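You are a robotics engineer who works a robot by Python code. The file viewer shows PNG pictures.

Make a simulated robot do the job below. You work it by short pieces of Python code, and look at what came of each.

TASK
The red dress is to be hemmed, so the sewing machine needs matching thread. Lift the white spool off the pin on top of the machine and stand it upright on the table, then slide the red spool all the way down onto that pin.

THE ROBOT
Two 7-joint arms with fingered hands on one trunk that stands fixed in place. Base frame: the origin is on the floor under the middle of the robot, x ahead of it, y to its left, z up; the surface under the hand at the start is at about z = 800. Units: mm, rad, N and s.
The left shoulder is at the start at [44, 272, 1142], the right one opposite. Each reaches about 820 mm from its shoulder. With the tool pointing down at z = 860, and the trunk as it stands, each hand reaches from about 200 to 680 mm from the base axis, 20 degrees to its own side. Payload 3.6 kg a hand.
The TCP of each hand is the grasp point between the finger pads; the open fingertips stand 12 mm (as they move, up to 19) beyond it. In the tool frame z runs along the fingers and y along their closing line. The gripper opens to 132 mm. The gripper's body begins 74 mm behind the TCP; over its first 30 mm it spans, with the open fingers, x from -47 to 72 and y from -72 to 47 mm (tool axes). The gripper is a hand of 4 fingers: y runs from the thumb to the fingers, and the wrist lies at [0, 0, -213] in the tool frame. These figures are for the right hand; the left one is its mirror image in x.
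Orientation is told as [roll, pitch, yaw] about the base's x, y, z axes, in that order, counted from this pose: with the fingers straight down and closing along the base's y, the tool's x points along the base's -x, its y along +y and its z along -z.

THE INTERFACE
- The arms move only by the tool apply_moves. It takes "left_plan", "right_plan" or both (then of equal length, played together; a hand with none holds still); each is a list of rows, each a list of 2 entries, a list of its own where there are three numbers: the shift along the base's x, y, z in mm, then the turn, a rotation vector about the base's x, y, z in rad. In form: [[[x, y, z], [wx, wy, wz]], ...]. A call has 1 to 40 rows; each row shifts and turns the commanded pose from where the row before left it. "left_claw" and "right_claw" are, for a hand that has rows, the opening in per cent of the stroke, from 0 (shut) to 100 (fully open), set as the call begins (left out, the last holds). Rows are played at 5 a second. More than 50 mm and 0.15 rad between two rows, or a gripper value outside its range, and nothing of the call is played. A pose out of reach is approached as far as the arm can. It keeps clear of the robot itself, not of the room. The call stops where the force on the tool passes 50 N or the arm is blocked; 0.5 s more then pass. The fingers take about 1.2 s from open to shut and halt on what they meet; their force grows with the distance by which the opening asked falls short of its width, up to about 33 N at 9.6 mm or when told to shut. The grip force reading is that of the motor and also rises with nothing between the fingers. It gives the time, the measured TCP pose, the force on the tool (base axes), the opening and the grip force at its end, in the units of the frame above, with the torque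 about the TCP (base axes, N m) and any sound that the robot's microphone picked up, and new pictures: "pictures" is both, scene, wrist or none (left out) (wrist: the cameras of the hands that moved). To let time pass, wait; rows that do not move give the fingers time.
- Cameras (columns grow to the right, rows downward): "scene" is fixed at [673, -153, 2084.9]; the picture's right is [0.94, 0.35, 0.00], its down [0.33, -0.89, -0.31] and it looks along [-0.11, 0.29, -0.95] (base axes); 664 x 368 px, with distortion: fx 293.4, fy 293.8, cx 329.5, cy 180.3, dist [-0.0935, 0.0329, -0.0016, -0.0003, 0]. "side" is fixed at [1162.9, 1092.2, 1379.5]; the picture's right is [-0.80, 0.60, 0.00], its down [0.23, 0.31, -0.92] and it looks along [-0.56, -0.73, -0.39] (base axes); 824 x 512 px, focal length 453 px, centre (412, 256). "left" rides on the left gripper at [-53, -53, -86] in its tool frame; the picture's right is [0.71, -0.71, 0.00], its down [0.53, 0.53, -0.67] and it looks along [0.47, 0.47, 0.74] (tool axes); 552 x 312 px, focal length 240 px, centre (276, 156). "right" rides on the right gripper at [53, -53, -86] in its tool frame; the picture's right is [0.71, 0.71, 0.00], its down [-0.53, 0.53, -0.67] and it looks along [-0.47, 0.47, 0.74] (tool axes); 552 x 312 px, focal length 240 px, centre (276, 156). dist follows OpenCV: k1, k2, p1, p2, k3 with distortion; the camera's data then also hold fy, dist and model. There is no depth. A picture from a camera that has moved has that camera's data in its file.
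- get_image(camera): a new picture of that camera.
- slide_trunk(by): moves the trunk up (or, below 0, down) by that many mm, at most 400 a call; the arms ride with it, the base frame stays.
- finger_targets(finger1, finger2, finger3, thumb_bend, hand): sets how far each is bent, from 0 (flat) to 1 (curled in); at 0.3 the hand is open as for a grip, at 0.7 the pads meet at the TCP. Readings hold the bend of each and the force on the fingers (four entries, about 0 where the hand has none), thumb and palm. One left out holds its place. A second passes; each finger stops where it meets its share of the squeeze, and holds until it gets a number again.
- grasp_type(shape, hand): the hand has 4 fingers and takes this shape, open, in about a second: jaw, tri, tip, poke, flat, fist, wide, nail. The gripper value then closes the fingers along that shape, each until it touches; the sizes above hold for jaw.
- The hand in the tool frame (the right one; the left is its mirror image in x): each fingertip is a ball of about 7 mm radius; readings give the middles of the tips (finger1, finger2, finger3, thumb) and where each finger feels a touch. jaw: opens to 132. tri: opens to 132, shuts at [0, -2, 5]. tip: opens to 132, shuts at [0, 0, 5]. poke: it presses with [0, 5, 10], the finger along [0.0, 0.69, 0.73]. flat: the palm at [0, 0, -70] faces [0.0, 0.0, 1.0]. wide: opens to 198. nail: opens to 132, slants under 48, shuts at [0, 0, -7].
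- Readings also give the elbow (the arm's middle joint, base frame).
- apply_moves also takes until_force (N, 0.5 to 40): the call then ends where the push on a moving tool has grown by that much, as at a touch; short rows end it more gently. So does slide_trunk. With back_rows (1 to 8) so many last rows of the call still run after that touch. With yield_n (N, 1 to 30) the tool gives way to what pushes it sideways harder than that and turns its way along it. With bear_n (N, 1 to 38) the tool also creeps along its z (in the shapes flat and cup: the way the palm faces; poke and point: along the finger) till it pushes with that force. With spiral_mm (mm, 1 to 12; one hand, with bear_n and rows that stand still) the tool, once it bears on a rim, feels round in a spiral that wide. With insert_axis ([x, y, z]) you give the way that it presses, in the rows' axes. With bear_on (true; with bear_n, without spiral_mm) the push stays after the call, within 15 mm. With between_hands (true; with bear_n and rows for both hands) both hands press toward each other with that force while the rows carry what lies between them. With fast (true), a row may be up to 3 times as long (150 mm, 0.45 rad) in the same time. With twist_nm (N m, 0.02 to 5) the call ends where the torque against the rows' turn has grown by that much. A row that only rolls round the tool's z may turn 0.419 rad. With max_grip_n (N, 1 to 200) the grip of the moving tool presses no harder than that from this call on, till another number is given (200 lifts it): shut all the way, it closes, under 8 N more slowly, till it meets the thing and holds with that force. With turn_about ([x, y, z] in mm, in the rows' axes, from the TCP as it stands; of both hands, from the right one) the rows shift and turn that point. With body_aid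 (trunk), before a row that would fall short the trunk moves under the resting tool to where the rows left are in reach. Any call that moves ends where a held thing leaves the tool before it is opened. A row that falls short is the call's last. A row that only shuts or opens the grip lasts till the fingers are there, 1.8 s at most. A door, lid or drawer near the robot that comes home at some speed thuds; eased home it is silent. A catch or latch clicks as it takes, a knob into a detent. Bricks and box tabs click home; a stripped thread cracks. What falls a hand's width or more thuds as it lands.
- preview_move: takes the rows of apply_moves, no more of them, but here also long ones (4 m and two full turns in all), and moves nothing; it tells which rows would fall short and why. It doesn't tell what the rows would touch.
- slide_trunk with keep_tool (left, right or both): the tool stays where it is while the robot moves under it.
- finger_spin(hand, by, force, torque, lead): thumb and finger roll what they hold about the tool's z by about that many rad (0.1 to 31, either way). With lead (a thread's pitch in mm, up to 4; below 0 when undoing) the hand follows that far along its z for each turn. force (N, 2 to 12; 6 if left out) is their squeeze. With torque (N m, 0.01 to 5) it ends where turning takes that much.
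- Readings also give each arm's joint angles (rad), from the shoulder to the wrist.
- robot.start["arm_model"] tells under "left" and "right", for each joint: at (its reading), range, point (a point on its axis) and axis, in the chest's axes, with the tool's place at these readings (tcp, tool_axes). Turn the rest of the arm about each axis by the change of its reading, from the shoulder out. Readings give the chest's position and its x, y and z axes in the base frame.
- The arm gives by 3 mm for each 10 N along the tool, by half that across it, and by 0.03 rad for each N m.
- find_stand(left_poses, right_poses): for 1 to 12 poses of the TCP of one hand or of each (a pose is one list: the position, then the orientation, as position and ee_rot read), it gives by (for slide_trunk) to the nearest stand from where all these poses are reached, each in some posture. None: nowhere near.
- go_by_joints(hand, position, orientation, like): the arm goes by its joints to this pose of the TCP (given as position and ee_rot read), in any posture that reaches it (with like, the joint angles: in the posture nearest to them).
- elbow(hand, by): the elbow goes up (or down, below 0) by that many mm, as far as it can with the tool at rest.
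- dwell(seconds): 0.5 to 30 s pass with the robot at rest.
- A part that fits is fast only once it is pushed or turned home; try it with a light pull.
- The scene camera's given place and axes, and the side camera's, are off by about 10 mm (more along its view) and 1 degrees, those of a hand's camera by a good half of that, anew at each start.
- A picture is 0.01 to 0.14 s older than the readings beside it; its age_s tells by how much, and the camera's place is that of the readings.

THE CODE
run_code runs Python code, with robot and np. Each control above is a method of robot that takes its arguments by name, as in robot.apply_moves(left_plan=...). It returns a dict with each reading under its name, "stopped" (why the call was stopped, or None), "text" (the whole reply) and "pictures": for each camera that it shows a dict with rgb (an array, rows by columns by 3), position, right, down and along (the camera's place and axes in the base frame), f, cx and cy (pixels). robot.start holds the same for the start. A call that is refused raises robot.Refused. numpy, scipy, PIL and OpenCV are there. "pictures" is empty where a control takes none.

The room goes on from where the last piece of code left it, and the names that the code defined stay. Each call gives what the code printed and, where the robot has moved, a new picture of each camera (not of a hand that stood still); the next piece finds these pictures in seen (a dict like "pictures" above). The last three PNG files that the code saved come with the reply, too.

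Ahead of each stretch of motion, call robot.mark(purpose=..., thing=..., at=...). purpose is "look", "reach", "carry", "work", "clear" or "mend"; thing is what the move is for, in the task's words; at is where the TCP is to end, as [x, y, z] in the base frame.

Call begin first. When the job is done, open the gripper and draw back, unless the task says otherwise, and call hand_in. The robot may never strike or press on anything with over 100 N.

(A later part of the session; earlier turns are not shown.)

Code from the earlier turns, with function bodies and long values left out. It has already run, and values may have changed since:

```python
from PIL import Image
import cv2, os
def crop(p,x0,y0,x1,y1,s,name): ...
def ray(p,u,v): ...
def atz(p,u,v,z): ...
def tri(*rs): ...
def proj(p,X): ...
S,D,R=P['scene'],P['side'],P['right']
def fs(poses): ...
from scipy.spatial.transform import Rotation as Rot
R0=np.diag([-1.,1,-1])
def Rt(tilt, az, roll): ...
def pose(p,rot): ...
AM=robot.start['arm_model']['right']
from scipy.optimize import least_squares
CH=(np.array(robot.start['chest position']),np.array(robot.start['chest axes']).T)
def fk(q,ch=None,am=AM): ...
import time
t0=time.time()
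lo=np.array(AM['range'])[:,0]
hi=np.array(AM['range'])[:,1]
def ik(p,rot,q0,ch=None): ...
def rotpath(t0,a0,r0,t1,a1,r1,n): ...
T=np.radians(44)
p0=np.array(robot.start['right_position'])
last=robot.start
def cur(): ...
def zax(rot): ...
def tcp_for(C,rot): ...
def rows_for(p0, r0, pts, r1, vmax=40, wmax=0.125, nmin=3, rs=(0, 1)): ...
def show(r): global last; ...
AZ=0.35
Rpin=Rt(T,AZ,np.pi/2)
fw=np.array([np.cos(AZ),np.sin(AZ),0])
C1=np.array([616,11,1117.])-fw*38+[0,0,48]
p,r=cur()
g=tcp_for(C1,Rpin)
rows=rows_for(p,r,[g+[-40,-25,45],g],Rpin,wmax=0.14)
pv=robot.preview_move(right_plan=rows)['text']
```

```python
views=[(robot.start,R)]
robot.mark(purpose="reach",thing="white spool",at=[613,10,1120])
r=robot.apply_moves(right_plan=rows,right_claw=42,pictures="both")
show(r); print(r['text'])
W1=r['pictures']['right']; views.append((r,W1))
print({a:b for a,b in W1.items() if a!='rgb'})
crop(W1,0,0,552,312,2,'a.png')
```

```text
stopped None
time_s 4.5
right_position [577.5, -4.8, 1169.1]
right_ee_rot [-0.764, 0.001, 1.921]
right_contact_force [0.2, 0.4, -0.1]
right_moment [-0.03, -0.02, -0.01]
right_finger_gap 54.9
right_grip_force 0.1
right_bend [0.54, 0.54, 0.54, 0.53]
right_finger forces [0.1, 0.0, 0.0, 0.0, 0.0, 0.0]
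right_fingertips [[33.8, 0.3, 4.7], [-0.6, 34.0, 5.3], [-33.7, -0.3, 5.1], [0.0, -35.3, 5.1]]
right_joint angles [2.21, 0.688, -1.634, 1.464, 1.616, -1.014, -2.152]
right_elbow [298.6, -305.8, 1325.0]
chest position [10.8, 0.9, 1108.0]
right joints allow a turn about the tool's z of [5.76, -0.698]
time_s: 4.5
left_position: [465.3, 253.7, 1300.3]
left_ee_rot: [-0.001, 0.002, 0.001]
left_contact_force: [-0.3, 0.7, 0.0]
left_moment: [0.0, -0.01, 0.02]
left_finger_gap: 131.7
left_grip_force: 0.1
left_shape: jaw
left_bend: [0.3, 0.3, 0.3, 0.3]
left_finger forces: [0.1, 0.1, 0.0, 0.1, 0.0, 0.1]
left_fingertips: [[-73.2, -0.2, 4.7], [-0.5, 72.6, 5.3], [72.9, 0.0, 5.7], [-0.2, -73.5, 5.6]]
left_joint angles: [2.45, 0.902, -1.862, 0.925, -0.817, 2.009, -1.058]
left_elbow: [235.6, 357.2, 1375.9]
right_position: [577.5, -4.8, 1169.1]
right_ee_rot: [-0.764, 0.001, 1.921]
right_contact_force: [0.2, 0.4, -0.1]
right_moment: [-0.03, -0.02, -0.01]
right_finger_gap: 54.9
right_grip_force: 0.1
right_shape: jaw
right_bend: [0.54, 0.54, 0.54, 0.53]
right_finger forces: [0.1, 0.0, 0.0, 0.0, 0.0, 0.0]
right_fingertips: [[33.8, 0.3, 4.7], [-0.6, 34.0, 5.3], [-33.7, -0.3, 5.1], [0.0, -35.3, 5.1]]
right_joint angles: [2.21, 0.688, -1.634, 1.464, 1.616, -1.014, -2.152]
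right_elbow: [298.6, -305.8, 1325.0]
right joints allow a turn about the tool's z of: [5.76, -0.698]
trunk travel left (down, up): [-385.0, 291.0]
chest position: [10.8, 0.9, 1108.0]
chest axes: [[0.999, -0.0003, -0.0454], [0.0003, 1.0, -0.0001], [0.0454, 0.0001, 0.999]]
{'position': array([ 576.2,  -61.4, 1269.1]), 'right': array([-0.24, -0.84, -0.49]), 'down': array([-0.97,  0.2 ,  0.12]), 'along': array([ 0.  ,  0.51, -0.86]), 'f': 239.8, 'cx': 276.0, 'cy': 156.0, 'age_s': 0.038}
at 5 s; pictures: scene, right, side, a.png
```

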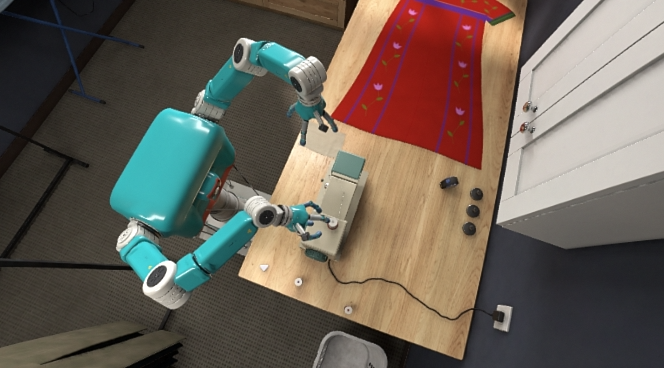

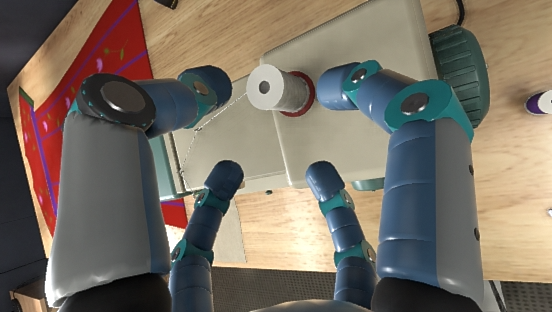

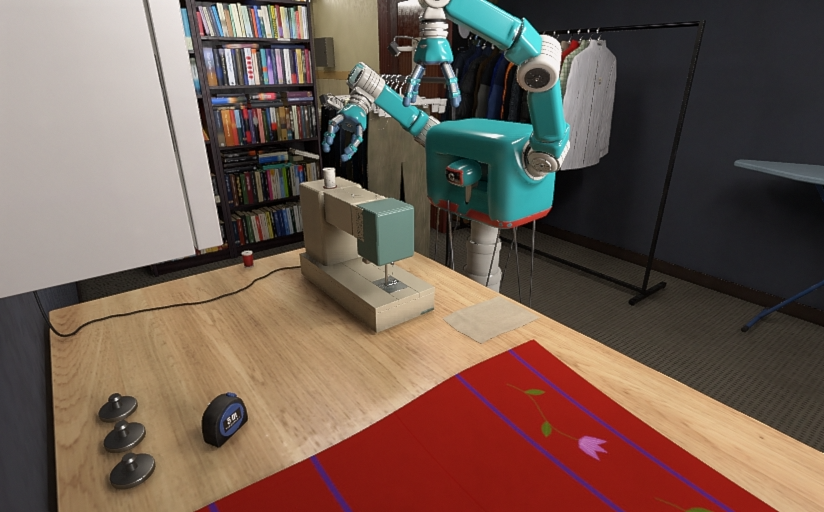

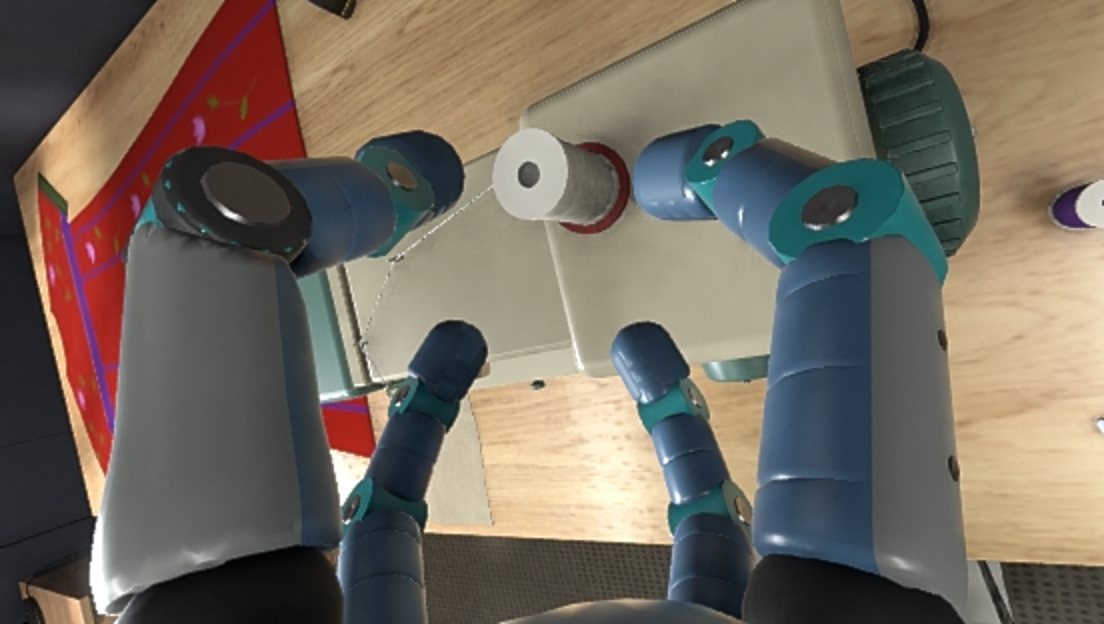

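```python
def grid(p,x0,y0,x1,y1,s,name,pts=(),curves=()):
    # pixel centres at integer coordinates
    im=np.array(Image.fromarray(p['rgb'][y0:y1,x0:x1]).resize(((x1-x0)*s,(y1-y0)*s),Image.BICUBIC))
    for c in curves:
        for u,v in c: cv2.circle(im,(int(round((u-x0)*s)),int(round((v-y0)*s))),1,(0,255,0),-1)
    for u,v in pts: cv2.drawMarker(im,(int(round((u-x0)*s)),int(round((v-y0)*s))),(255,255,0),cv2.MARKER_CROSS,10,1)
    Image.fromarray(im).save(name)
def toolR(r): return Rot.from_euler('xyz',r['right_ee_rot']).as_matrix()@R0
def tips(r): return np.array(r['right_position'])+np.array(r['right_fingertips'])@toolR(r).T
def ballcurve(p,X,rad):
    d=X-p['position'];d=d/np.linalg.norm(d);a=np.cross(d,[0,0,1.]);a/=np.linalg.norm(a);b=np.cross(d,a)
    return [proj(p,X+rad*(np.cos(t)*a+np.sin(t)*b)) for t in np.linspace(0,6.28,50)]
def circ(p,X,rad,n=60): return [proj(p,np.array(X)+rad*np.array([np.cos(t),np.sin(t),0])) for t in np.linspace(0,6.28,n)]
grid(W1,160,50,380,220,5,'a.png',curves=[ballcurve(W1,X,7) for X in tips(r)])
grid(W1,230,50,330,130,10,'b.png')
for rr,p in views:
    M=toolR(rr); print(M.T@(p['position']-rr['right_position']),np.round(M.T@p['along'],4).tolist(),np.round(M.T@p['right'],4).tolist())
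print(tri(ray(R,240+362/14,130+634/14),ray(W1,264.3,87.3)))
```

```text
[ 52.19 -53.7  -85.3 ] [-0.4722, 0.4728, 0.744] [0.707, 0.7072, -0.0008]
[ 52.82 -54.24 -86.45] [-0.476, 0.4704, 0.743] [0.7061, 0.7081, 0.0041]
(array([ 630.62,   29.04, 1106.07]), [0.8, 0.8])
at 5 s; pictures: a.png, b.png
```

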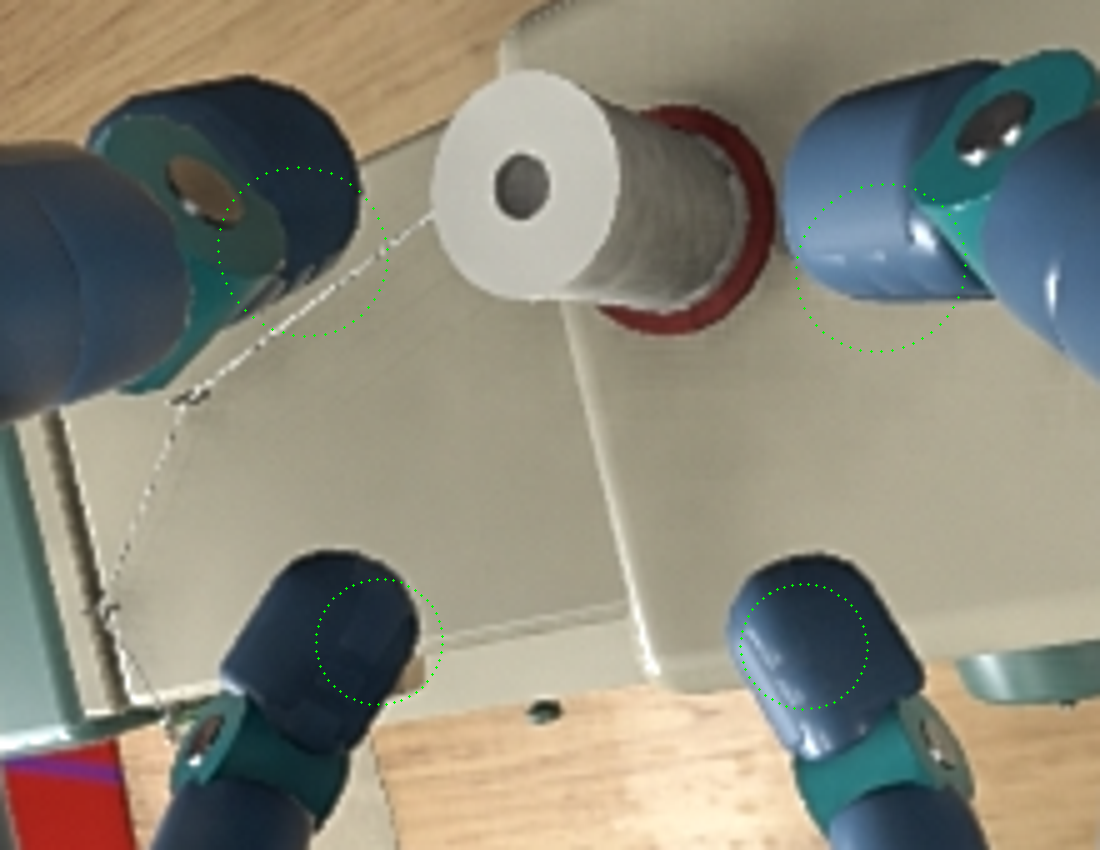

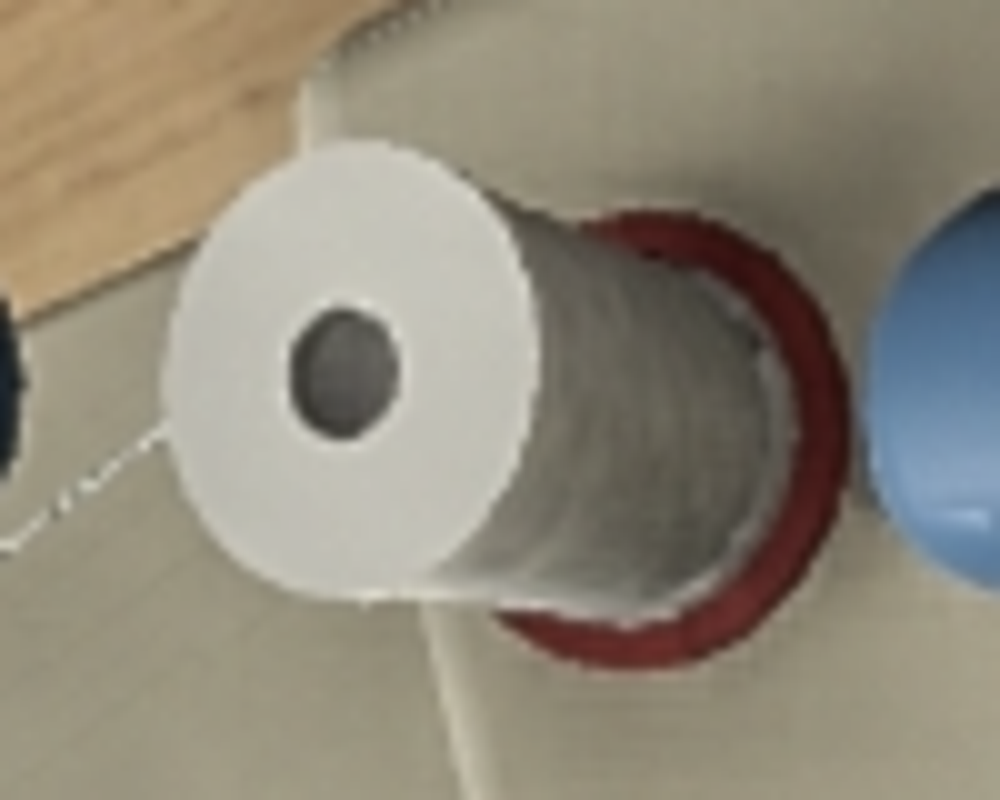

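```python
def ruled(p,x0,y0,x1,y1,s,name,step=10,gamma=0.8):
    im=np.array(Image.fromarray(p['rgb'][y0:y1,x0:x1]).resize(((x1-x0)*s,(y1-y0)*s),Image.BICUBIC))
    im=(255*(im/255.)**gamma).astype(np.uint8)
    Image.fromarray(im).save(name)
ruled(W1,60,40,280,290,5,'a.png')
ruled(W1,280,40,500,290,5,'b.png')
ruled(R,150,180,400,312,5,'c.png')
```

```text
at 5 s; pictures: a.png, b.png, c.png
```

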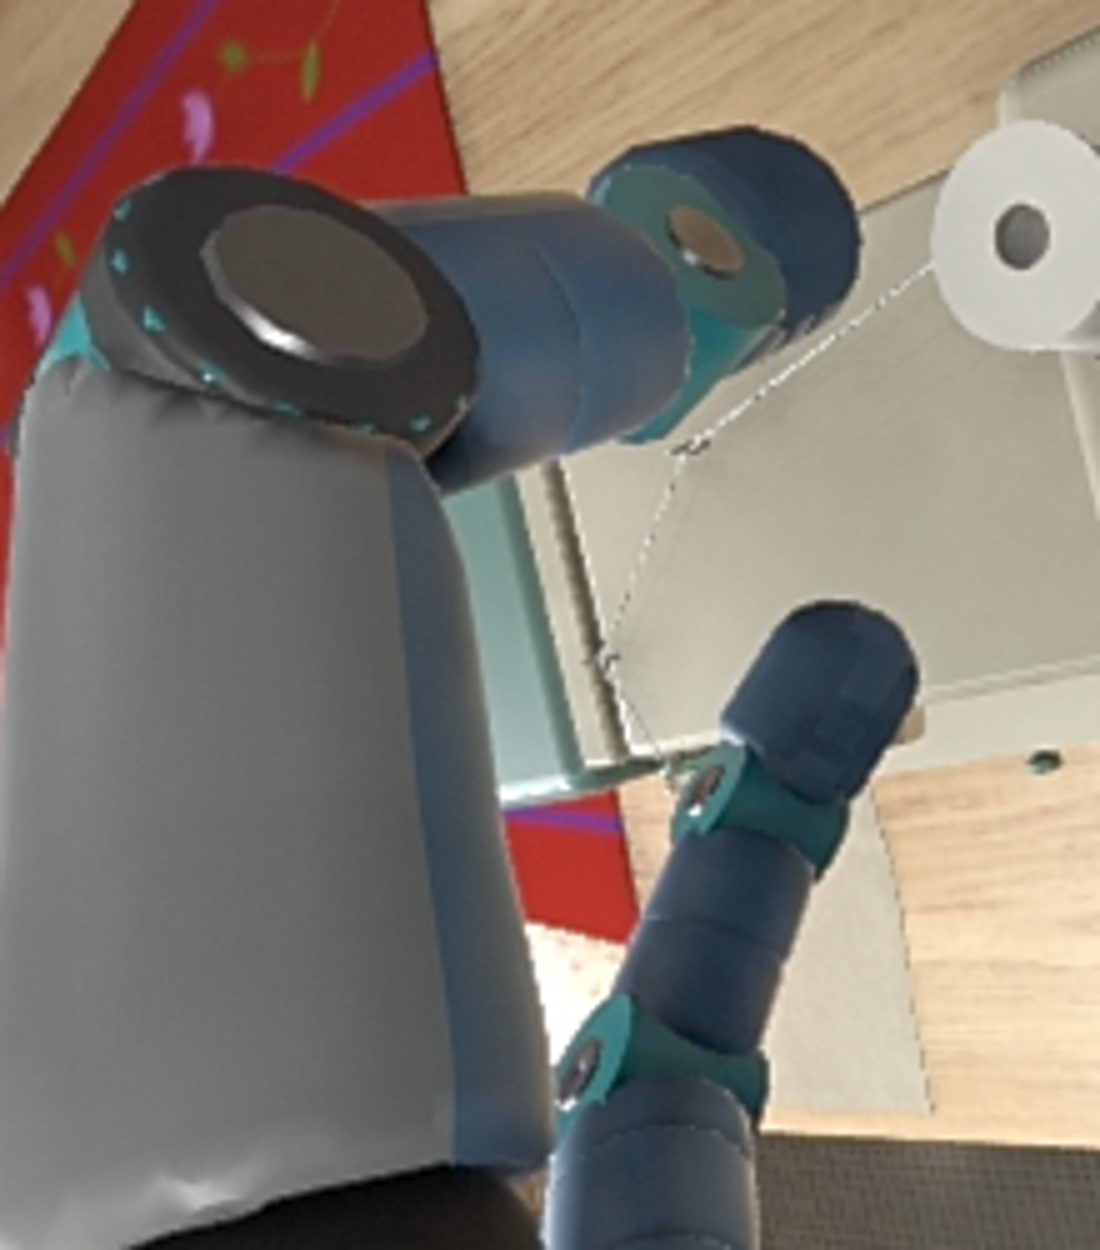

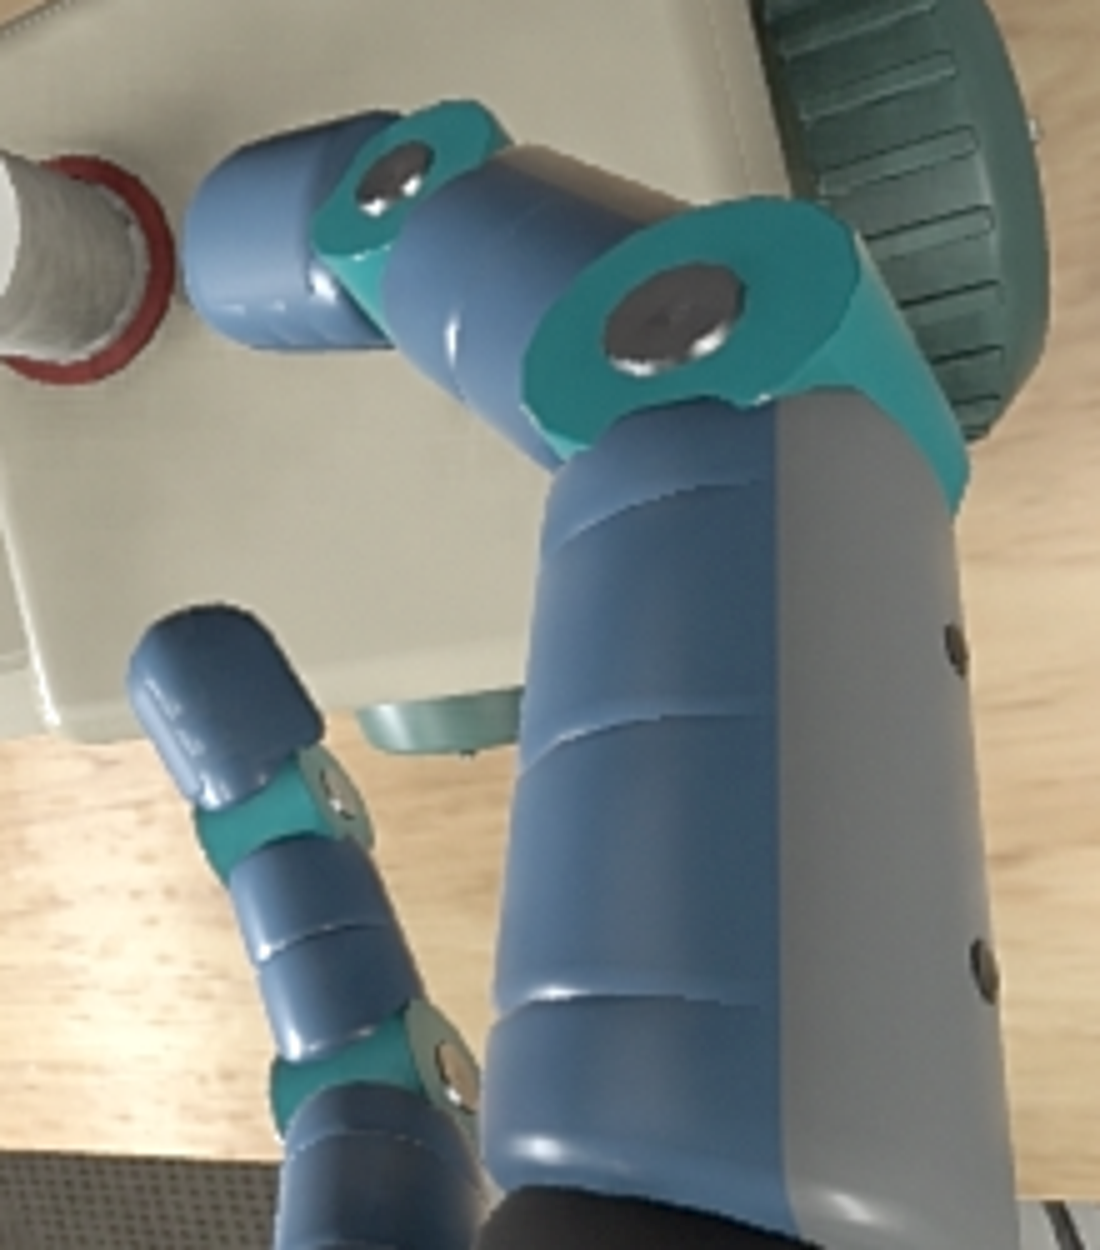

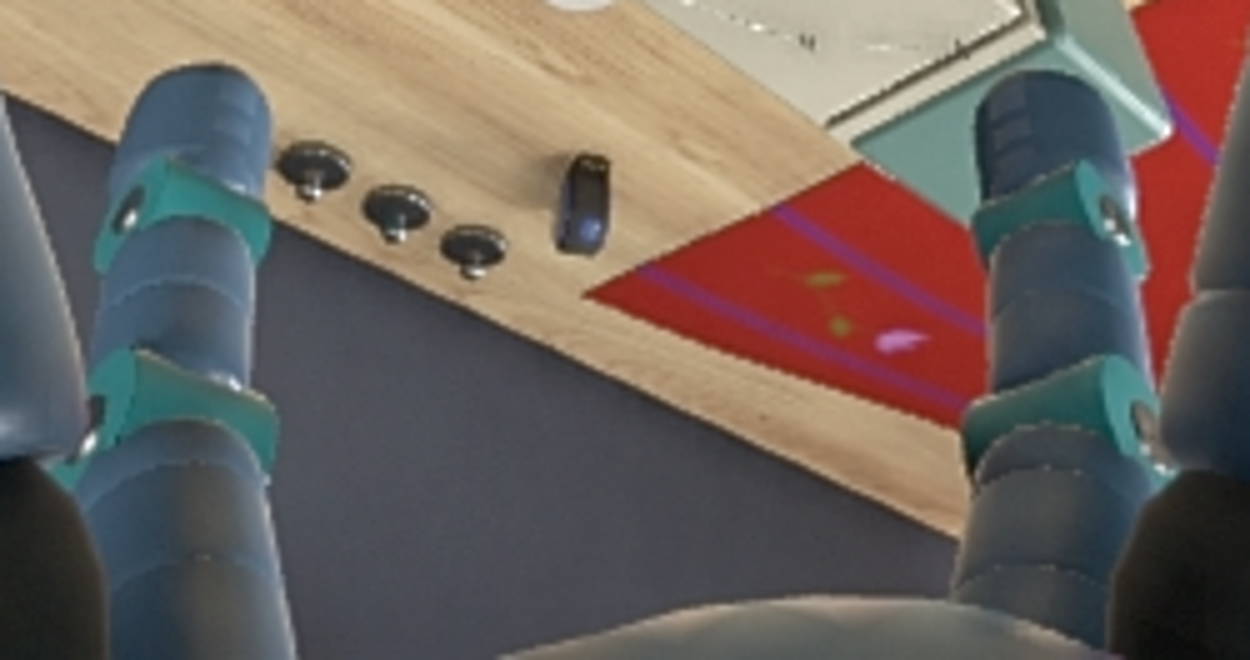

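```python
S1,D1=seen['scene'],seen['side']
a=Image.fromarray(R['rgb'][0:130,50:160]).resize((550,650),Image.BICUBIC)
b=Image.fromarray(R['rgb'][0:130,390:500]).resize((550,650),Image.BICUBIC)
im=Image.new('RGB',(1100,650));im.paste(a,(0,0));im.paste(b,(550,0));im.save('a.png')
ruled(D1,305,100,385,200,10,'b.png')
ruled(S1,285,100,485,260,6,'c.png')
```

```text
at 5 s; pictures: a.png, b.png, c.png
```

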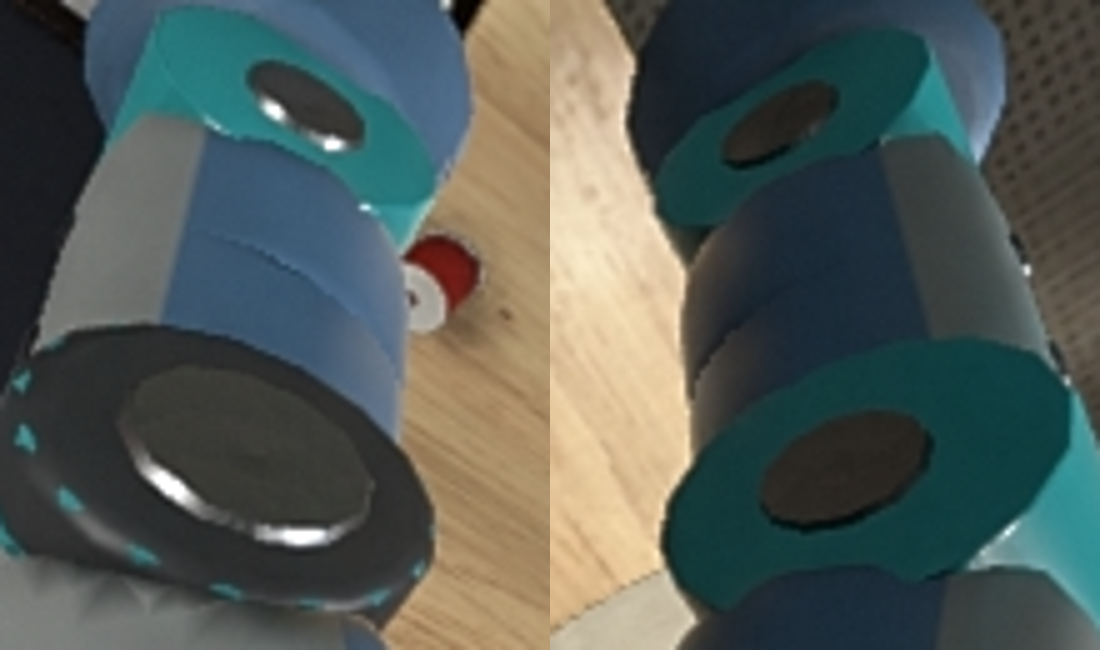

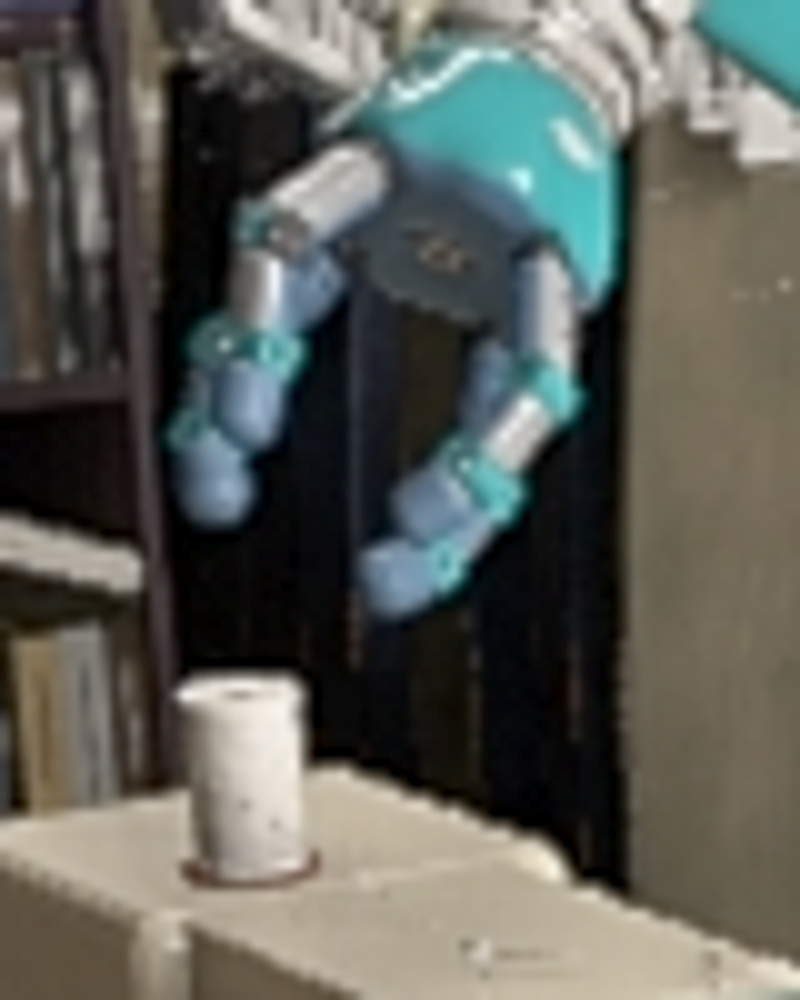

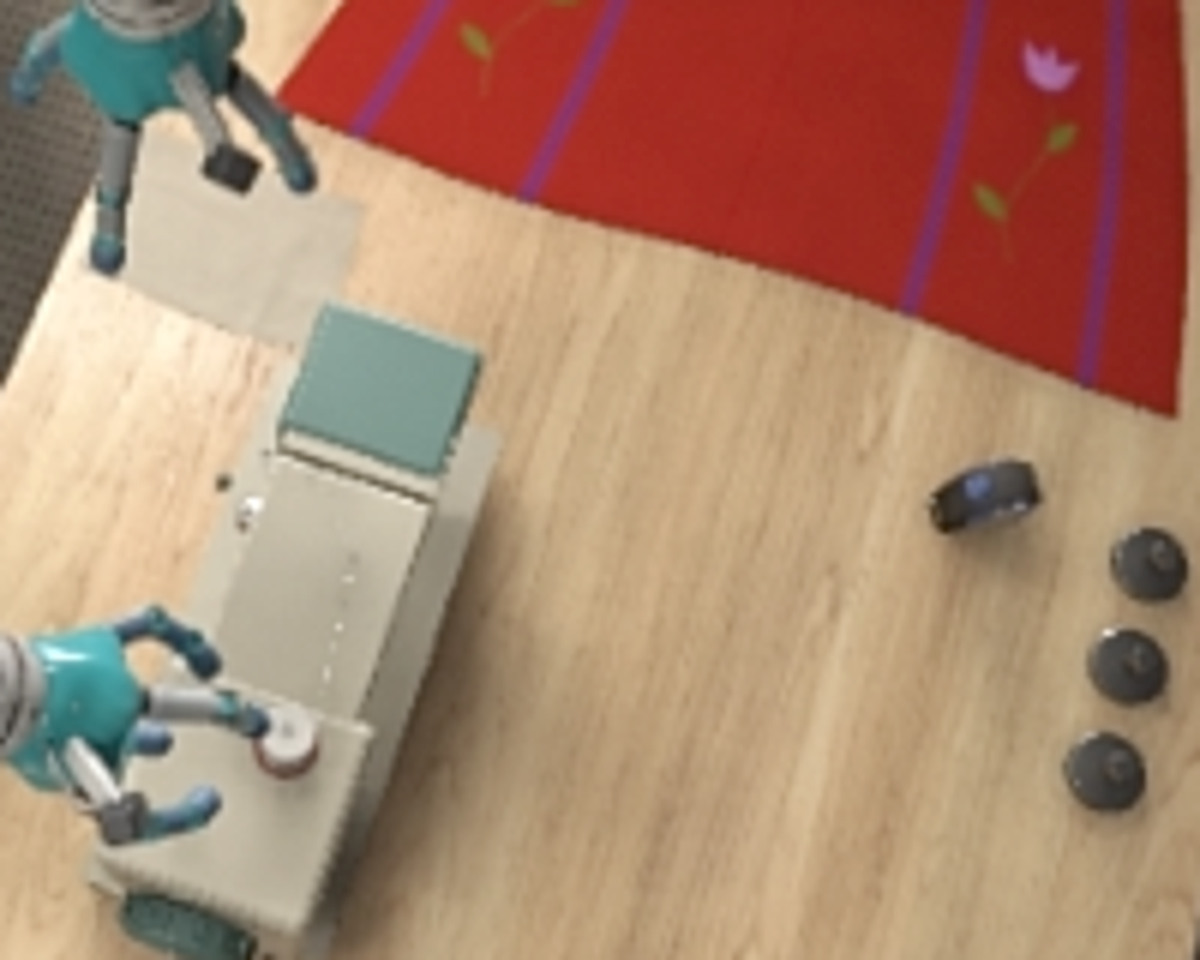

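```python
def c_(o,s): return lambda u,v:(o[0]+u/s,o[1]+v/s)
wa=c_((60,40),5);wb=c_((280,40),5);rc=c_((150,180),5);r4=c_((110,10),4);d10=c_((305,100),10);s6=c_((285,100),6);s5=c_((230,130),5);d5=c_((220,150),5);d6=c_((310,0),6)
ra=c_((50,0),5);rb=c_((280,0),5);w10=c_((230,50),10);r14=c_((240,130),14)
# nominal mount
Mn=np.array([[0.7071,0.7071,0],[-0.526,0.526,-0.668],[-0.4725,0.4725,0.744]]).T
U_,_,V_=np.linalg.svd(Mn);Mn=U_@V_; tn=np.array([52.7,-53.3,-86.])
def camM(p):
    U_,_,V_=np.linalg.svd(np.array([p['right'],p['down'],p['along']]).T);return U_@V_
def toolpose(rr,p):
    M1=toolR(rr);t1=np.array(rr['right_position'],float)
    M2=camM(p)@Mn.T;t2=p['position']-M2@tn
    return Rot.from_matrix([M1,M2]).mean().as_matrix(),(t1+t2)/2
def mk(p,M,t):
    q=dict(p);q['position']=t;q['right'],q['down'],q['along']=M.T;return q
obs=[ # name, cam, uv, sigma
('wtop',0,r14(362,634),.3),('wtop',1,w10(347,373),.3),('wtop','S',s6(290,731),.4),('wtop','D',d10(242,690),.3),
('felt',0,r14(373,350),.5),('felt',1,w10(648,440),.5),('felt','D',d10(251,866),.4),
('g1',0,rc(808,42),.6),('g1',1,wa(690,448),.6),('g1','D',d10(480,957),.8),
('g2',0,rc(962,47),.6),('g2',1,wa(603,657),.6),('g2','D',d10(712,966),.6),
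('knob',0,r4(998,406),.5),('knob',1,wa(1044,762),.5),('knob','S',s6(223,482),.4),
('T_flower',0,rc(897,343),.8),('T_flower',1,wa(197,122),.8),('T_flower','S',s6(1050,68),.5),
('T_leafA',0,rc(824,278),.5),('T_leafA',1,wa(310,70),.5),('T_leafA','S',s6(990,202),.4),
('T_leafB',0,rc(841,326),.5),('T_leafB',1,wa(233,55),.5),('T_leafB','S',s6(1060,138),.4),
('T_st3',0,rc(778,207),.6),('T_st3',1,wa(433,60),.6),('T_st3','S',s6(908,314),.4),('T_st3','D',(312.5,456.5),1.2),
('T_st4',0,rc(643,266),.6),('T_st4','S',s6(1086,386),.4),('T_st4','D',(211,505),1.5),
('T_c2',0,rc(583,294),.6),('T_c2','S',s6(1177,416),.5),
('T_st1','S',s6(358,135),.4),('T_st1','D',(511,350.5),1.2),
('T_st2','S',s6(526,201),.4),('T_st2','D',(457,376),1.2),
('T_c1','S',s6(278,100),.6),('T_c1','D',(535,340),1.2),
('red',0,ra(410,298),.5),('red','S',(335+268/20,295+303/20),.3),('red','D',d5(136,514),.3),
('purple','S',(285+268/20,268+278/20),.3),('purple',1,(551.5,101.3),1.),
]
rr0,rr1=views[0][0],views[1][0]
def tipsN(rr,p,rad):
    M,t=toolpose(rr,p);return t+np.array([[rad,0,5],[0,rad,5],[-rad,0,5],[0,-rad,5]])@M.T
t0_,t1_=tipsN(rr0,R,72.7),tipsN(rr1,W1,34.3)
Lp=np.array(rr0['left_position'])+[-.2,.6,0]
ctrl=[('D',t1_[0],d10(215,490)),('D',t1_[1],d10(395,578)),('D',t1_[2],d10(428,510)),('D',t1_[3],d10(250,415)),
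('S',t1_[0],s6(206,802)),('S',t1_[1],s6(158,738)),('S',t1_[2],s6(204,663)),('S',t1_[3],s6(255,722)),
('D',t0_[0],d6(372,580)),('D',t0_[1],d6(320,594)),('D',t0_[2],d6(103,594)),('D',t0_[3],d6(165,578)),
('S',t0_[1],s5(236,405)),('S',t0_[2],s5(309,582)),('S',t0_[3],s5(122,664)),
('D',Lp+[73,0,-5],d6(581,617)),('D',Lp+[0,73,-5],d6(874,620)),('D',Lp+[0,-73,-5],d6(624,594)),
('S',Lp+[73,0,-5],s6(300,178)),('S',Lp+[0,-73,-5],s6(106,257)),('S',Lp+[-73,0,-5],s6(24,88))]
# hand marks: (config, finger, joint, uv)
caps=[(0,0,'D',rb(780,123)),(0,3,'D',ra(306,103)),(0,2,'D',rc(127,209)),(0,1,'D',rc(1114,219)),(0,0,'P',rb(846,468)),(0,2,'P',rc(92,428)),(0,1,'P',rc(1146,432)),
(1,0,'D',wb(393,178)),(1,3,'D',wa(706,241)),(1,2,'D',wa(704,789)),(1,1,'D',wb(337,790)),(1,0,'P',wb(675,317)),(1,2,'P',wa(577,1072)),(1,1,'P',wb(456,1075))]
balls=[(34.3,0,wb(268,250)),(34.3,1,wb(196,672)),(34.3,2,wa(852,667)),(34.3,3,wa(773,237)),(72.7,2,rc(205,128)),(72.7,1,rc(1040,132))]
ER=np.array([[1,0,0],[0,1,0],[-1,0,0],[0,-1,0.]]); ES=np.array([[0,-1,0],[1,0,0],[0,-1,0],[1,0,0.]])
def solve(obs,verbose=True):
    names=sorted({o[0] for o in obs}); nv=len(views)
    TP=[toolpose(*v) for v in views]
    def cams(x):
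        Mc=Rot.from_rotvec(x[3:6]).as_matrix()@Mn;tc=tn+x[:3]
        C={'H':mk(R,Mc,tc)}
        for i,(k,p) in enumerate((('S',S),('D',D))):
            y=x[6+6*i:12+6*i];C[k]=mk(p,Rot.from_rotvec(y[3:]).as_matrix()@camM(p),p['position']+y[:3])
        for i,(M,t) in enumerate(TP):
            y=x[29+6*i:35+6*i];M=Rot.from_rotvec(y[3:]).as_matrix()@M;t=t+y[:3]
            C[i]=mk(views[i][1],M@Mc,t+M@tc)
        return C
    n0=29+6*nv
    x0=np.zeros(n0+3*len(names));x0[18:29]=[68,-12,58,-36,42,-10,48,-35,8,9,800]
    C=cams(x0)
    for j,n in enumerate(names):
        oo=[o for o in obs if o[0]==n]
        x0[n0+3*j:n0+3*j+3]=atz(C[oo[0][1]],*oo[0][2],800) if n[:2]=='T_' else tri(*[ray(C[o[1]],*o[2]) for o in oo])[0]
    def f(x,parts=False):
        C=cams(x);X={n:x[n0+3*j:n0+3*j+3] for j,n in enumerate(names)}
        a=[(proj(C[c],X[n])-uv)/s for n,c,uv,s in obs]
        b=[(proj(C[c],Xc)-uv)/0.7 for c,Xc,uv in ctrl]
        c2=[]
        for cf,fi,jn,uv in caps:
            k=18+4*cf+(0 if jn=='D' else 2); w=x[26 if jn=='D' else 27]
            c2.append((proj(C['H'],ER[fi]*x[k]+[0,0,x[k+1]]+ES[fi]*w)-uv)/0.7)
        d=[(proj(C['H'],ER[fi]*rad+[0,0,5])-uv)/1.5 for rad,fi,uv in balls]
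        pr=[x[:3]/4,x[3:6]/.008,x[6:9]/10,x[9:12]/.015,x[12:15]/10,x[15:18]/.015,[(x[28]-800)/10]]
        pr+=[np.r_[x[29+6*i:32+6*i]/.4,x[32+6*i:35+6*i]/.002] for i in range(nv)]
        pr+=[[(X[n][2]-x[28]-1)/1.5] for n in names if n[:2]=='T_']
        if 'felt' in X and 'wtop' in X: pr.append((X['felt'][:2]-X['wtop'][:2])/1.0)
        if 'red' in X and 'purple' in X: pr.append([(X['red'][2]-X['purple'][2])/1.])
        if parts: return C,X,a,b,c2,d
        return np.concatenate([np.ravel(v) for v in a+b+c2+d+pr])
    s=least_squares(f,x0,loss='soft_l1',f_scale=1.5,x_scale='jac')
    C,X,a,b,c2,d=f(s.x,True)
    cov=np.linalg.inv(s.jac.T@s.jac);sd=np.sqrt(np.diag(cov))
    if verbose:
        print('cost',s.cost,'hand',s.x[:3],np.degrees(s.x[3:6]),'sd',sd[:3],'S',s.x[6:9],np.degrees(s.x[9:12]),'D',s.x[12:15],np.degrees(s.x[15:18]));print(s.x[18:29],sd[28])
        for j,n in enumerate(names): print(n,X[n],sd[n0+3*j:n0+3*j+3])
        for o,e in zip(obs,a):
            if np.abs(e).max()>2: print('  out',o[:2],e)
        print(np.array(b).T,np.array(c2).T,np.array(d).T,sep='\n')
    return C,X,s.x
C,X,xs=solve(obs)
```

```text
cost 77.46217809823891 hand [-3.28  4.41  1.33] [ 0.03 -0.18 -0.35] sd [0.5  0.45 0.75] S [-13.37   6.05  -8.91] [ 0.5  -0.27 -0.58] D [ -4.33 -14.65  -5.82] [ 0.09 -0.36 -0.31]
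[ 68.18 -13.17  58.19 -39.15  44.66  -9.48  52.46 -36.08   6.94   7.11 802.04] 2.272676359888831
T_c1 [422.2  563.91 803.46] [3.03 3.18 2.58]
T_c2 [1186.18  547.27  802.65] [3.65 3.56 2.71]
T_flower [1027.07  823.04  803.05] [3.31 4.53 2.66]
T_leafA [1003.66  679.01  803.09] [2.78 3.57 2.58]
T_leafB [1047.98  759.55  803.12] [3.04 3.93 2.59]
T_st1 [494.86 556.58 803.21] [2.36 2.85 2.53]
T_st2 [642.45 547.04 802.64] [2.24 2.75 2.52]
T_st3 [959.5  557.83 803.37] [2.29 2.64 2.34]
T_st4 [1110.83  547.6   802.78] [2.73 2.84 2.5 ]
felt [ 619.61   19.29 1076.75] [0.65 0.76 1.19]
g1 [ 619.8   137.61 1077.99] [0.94 1.75 1.63]
g2 [ 580.49  180.78 1078.21] [0.84 1.63 1.3 ]
knob [500.27 227.03 838.56] [1.13 2.94 4.46]
purple [ 559.53 -207.08  843.67] [1.31 1.5  2.14]
red [ 782.7  -242.14  843.89] [1.36 1.34 1.93]
wtop [ 619.38   19.88 1123.36] [0.58 0.66 0.9 ]
[[ 0.57 -1.61 -1.54 -0.52 -0.26  0.48  0.36 -0.55  0.09  0.97  0.42  0.7  -1.01 -1.06  1.1   0.97 -0.46 -0.58 -0.3   0.44  0.66]
 [-1.01 -1.19 -0.55  0.05 -0.65  0.78  1.36  0.7   0.15  0.45  0.18  0.41  0.8  -0.61 -0.57 -0.   -0.29  0.53 -0.78 -0.55 -0.22]]
[[  0.93   2.06  -0.24   0.65  -0.42  -0.73   0.73  -2.63 -12.12   1.2   -0.35   0.29   2.09  -0.43]
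 [ -1.31   0.91   0.86  -0.39  -0.15  -0.13   0.32   2.28 -17.37  -0.22   0.72  -0.15  -0.09   0.54]]
[[ 0.88  0.25 -0.48  0.2  -0.04  0.01]
 [ 0.7  -0.21  0.09  1.88 -1.13 -1.01]]
at 5 s; pictures: none, as the robot has not moved
```

```python
caps=[c for c in caps if c[1]!=3]; balls=[b for b in balls if b[1]!=3]
C,X,xs=solve(obs)
wt=X['wtop']
grid(C[1],230,50,330,130,10,'a.png',curves=[circ(C[1],wt,15),circ(C[1],wt,4.2,20),circ(C[1],wt-[0,0,45],15),circ(C[1],X['felt'],19.5)])
grid(C[0],240,130,295,195,14,'b.png',curves=[circ(C[0],wt,15),circ(C[0],wt,4.2,20),circ(C[0],wt-[0,0,45],15),circ(C[0],X['felt'],19.5)])
grid(C['D'],305,150,355,200,16,'c.png',curves=[circ(C['D'],wt,15),circ(C['D'],wt-[0,0,45],15),circ(C['D'],X['felt'],19.5)])
```

```text
cost 27.87482872046637 hand [-2.85  4.12  1.13] [ 0.04 -0.21 -0.32] sd [0.56 0.51 0.8 ] S [-13.61   5.78  -8.23] [ 0.51 -0.29 -0.6 ] D [ -4.12 -14.5   -5.36] [ 0.1  -0.39 -0.32]
[ 68.45 -12.89  58.62 -39.05  45.69  -8.74  52.86 -35.96   6.88   7.14 802.29] 2.27217933961277
T_c1 [422.62 564.12 803.66] [3.02 3.18 2.57]
T_c2 [1186.9   547.34  802.91] [3.66 3.55 2.71]
T_flower [1027.72  823.35  803.33] [3.34 4.52 2.66]
T_leafA [1004.24  679.23  803.37] [2.8  3.57 2.58]
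T_leafB [1048.62  759.81  803.4 ] [3.06 3.92 2.59]
T_st1 [495.25 556.77 803.4 ] [2.36 2.85 2.52]
T_st2 [642.87 547.21 802.85] [2.26 2.76 2.52]
T_st3 [959.99 557.97 803.63] [2.31 2.64 2.34]
T_st4 [1111.39  547.66  803.07] [2.75 2.83 2.49]
felt [ 619.82   19.2  1076.71] [0.67 0.76 1.19]
g1 [ 620.03  137.73 1078.01] [0.95 1.75 1.62]
g2 [ 580.67  180.94 1078.27] [0.85 1.63 1.3 ]
knob [500.39 227.1  838.61] [1.14 2.94 4.48]
purple [ 559.61 -207.3   843.61] [1.32 1.53 2.14]
red [ 782.95 -242.5   843.83] [1.37 1.36 1.93]
wtop [ 619.61   19.8  1123.34] [0.59 0.66 0.9 ]
[[ 0.64 -1.54 -1.48 -0.45 -0.27  0.46  0.34 -0.57  0.1   0.99  0.45  0.73 -0.96 -1.01  1.19  1.   -0.45 -0.57 -0.35  0.44  0.66]
 [-1.   -1.2  -0.56  0.06 -0.7   0.74  1.33  0.66  0.11  0.43  0.18  0.39  0.78 -0.67 -0.64  0.02 -0.29  0.52 -0.72 -0.5  -0.14]]
[[-0.06  0.35  0.15 -0.44 -0.71  0.69 -0.27  0.62  0.24  0.26  2.09 -0.47]
 [-0.09  0.73 -0.49 -0.17 -0.14  0.39 -0.32 -0.2   0.76 -0.18 -0.09  0.61]]
[[ 0.64  0.14 -0.37  0.18 -0.15]
 [ 1.26  0.    0.3  -1.02 -0.9 ]]
at 5 s; pictures: a.png, b.png, c.png
```

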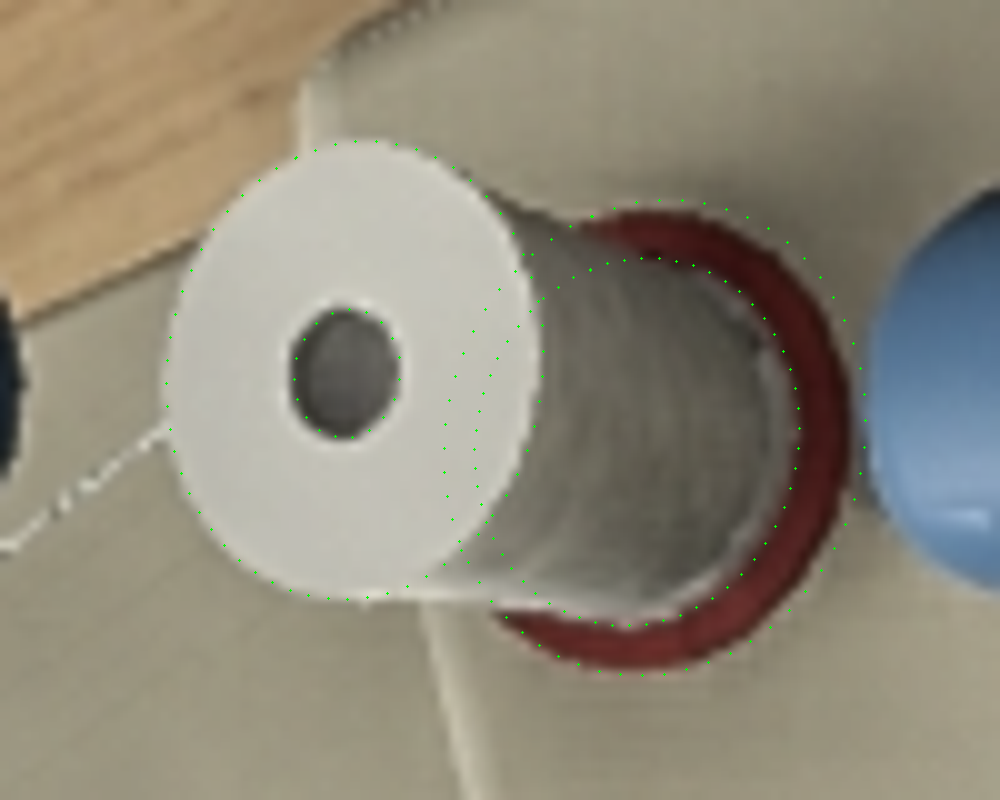

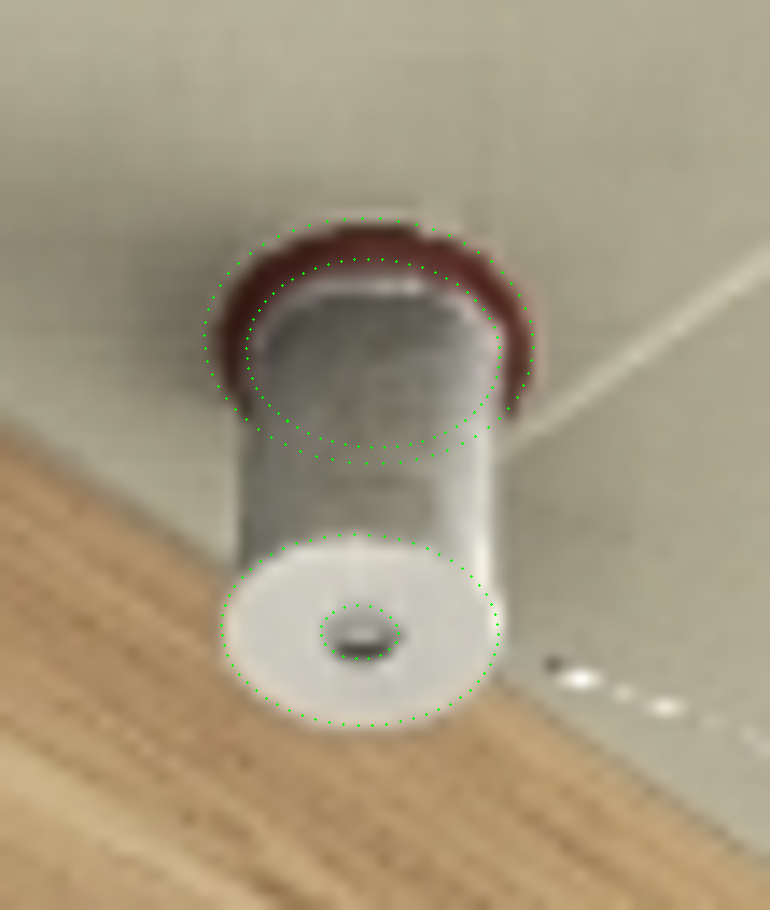

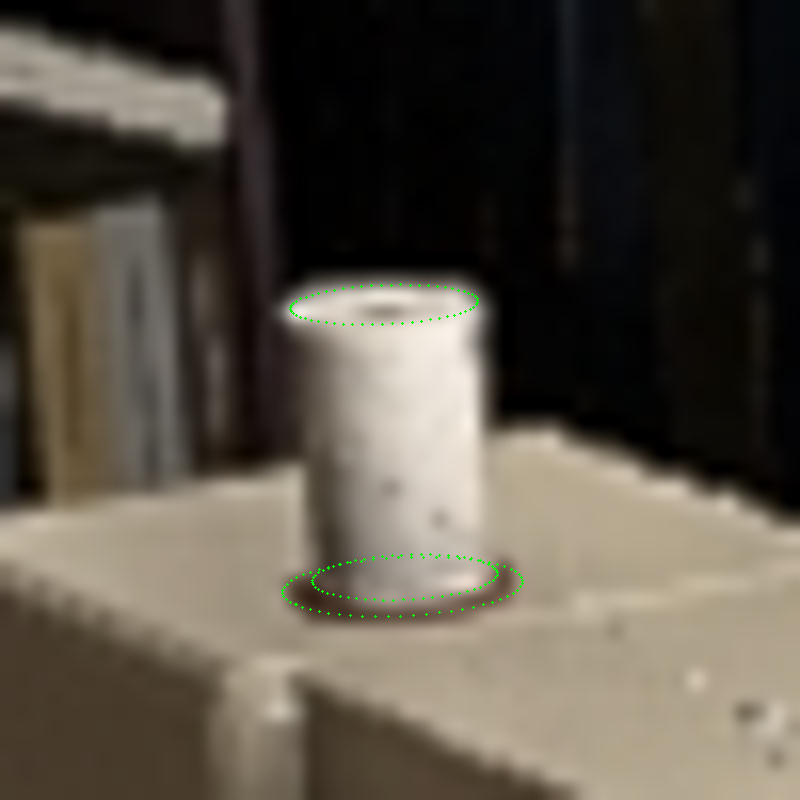

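```python
def curp(rr=None,p=None):
    rr=rr or last
    p=p or robot.get_image('right')
    if 'pictures' in p: p=p['pictures']['right']
    M,t=toolpose(rr,p); return t,Rot.from_matrix(M@R0)
p,r_=curp(last,W1); print(p,(r_*Rpin.inv()).as_rotvec()*1000)
Cw=np.array([619.6,19.7,1114.0]); g=tcp_for(Cw,Rpin)
rows=rows_for(p,Rpin,[g-fw*22+[0,0,18],g],Rpin,vmax=16)
print(len(rows))
robot.mark(purpose="reach",thing="white spool",at=g.tolist())
r=robot.apply_moves(right_plan=rows,pictures="both"); show(r)
W2=r['pictures']['right']; views.append((r,W2))
def wcam(rr,p):
    M,t=toolpose(rr,p);Mc=Rot.from_rotvec(xs[3:6]).as_matrix()@Mn;tc=tn+xs[:3]
    return mk(p,M@Mc,t+M@tc)
c=wcam(r,W2); print(curp(r,W2)[0],g)
grid(c,190,60,370,220,6,'a.png',curves=[circ(c,wt,15),circ(c,wt,4.2,20),circ(c,wt-[0,0,45],15),circ(c,X['felt'],19)])
ruled(r['pictures']['side'],305,125,375,200,12,'b.png')
```

```text
[ 577.66   -4.58 1169.71] [-0.2   3.18  1.06]
7
stopped None
time_s 6.3
right_position [615.9, 18.9, 1117.1]
right_ee_rot [-0.764, 0.001, 1.921]
right_contact_force [1.6, -0.5, -0.1]
right_moment [-0.01, 0.01, -0.02]
right_finger_gap 54.9
right_grip_force 0.0
right_bend [0.54, 0.54, 0.54, 0.53]
right_finger forces [0.1, 0.0, 0.1, 0.0, 0.1, 0.0]
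right_fingertips [[33.8, 0.3, 4.7], [-0.6, 34.0, 5.3], [-33.7, -0.3, 5.1], [0.0, -35.3, 5.1]]
right_joint angles [2.103, 0.557, -1.655, 1.316, 1.545, -0.946, -2.166]
right_elbow [321.3, -275.9, 1289.8]
chest position [10.9, 0.8, 1108.0]
right joints allow a turn about the tool's z of [5.061, -0.698]
[ 615.98   18.98 1117.19] [ 616.34   18.51 1117.6 ]
Traceback (most recent call last):
  File "code14", line 19, in <module>
    ruled(r['pictures']['side'],305,125,375,200,12,'b.png')
          ~~~~~~~~~~~~~^^^^^^^^
KeyError: 'side'
at 6 s; pictures: scene, right, side, a.png
```

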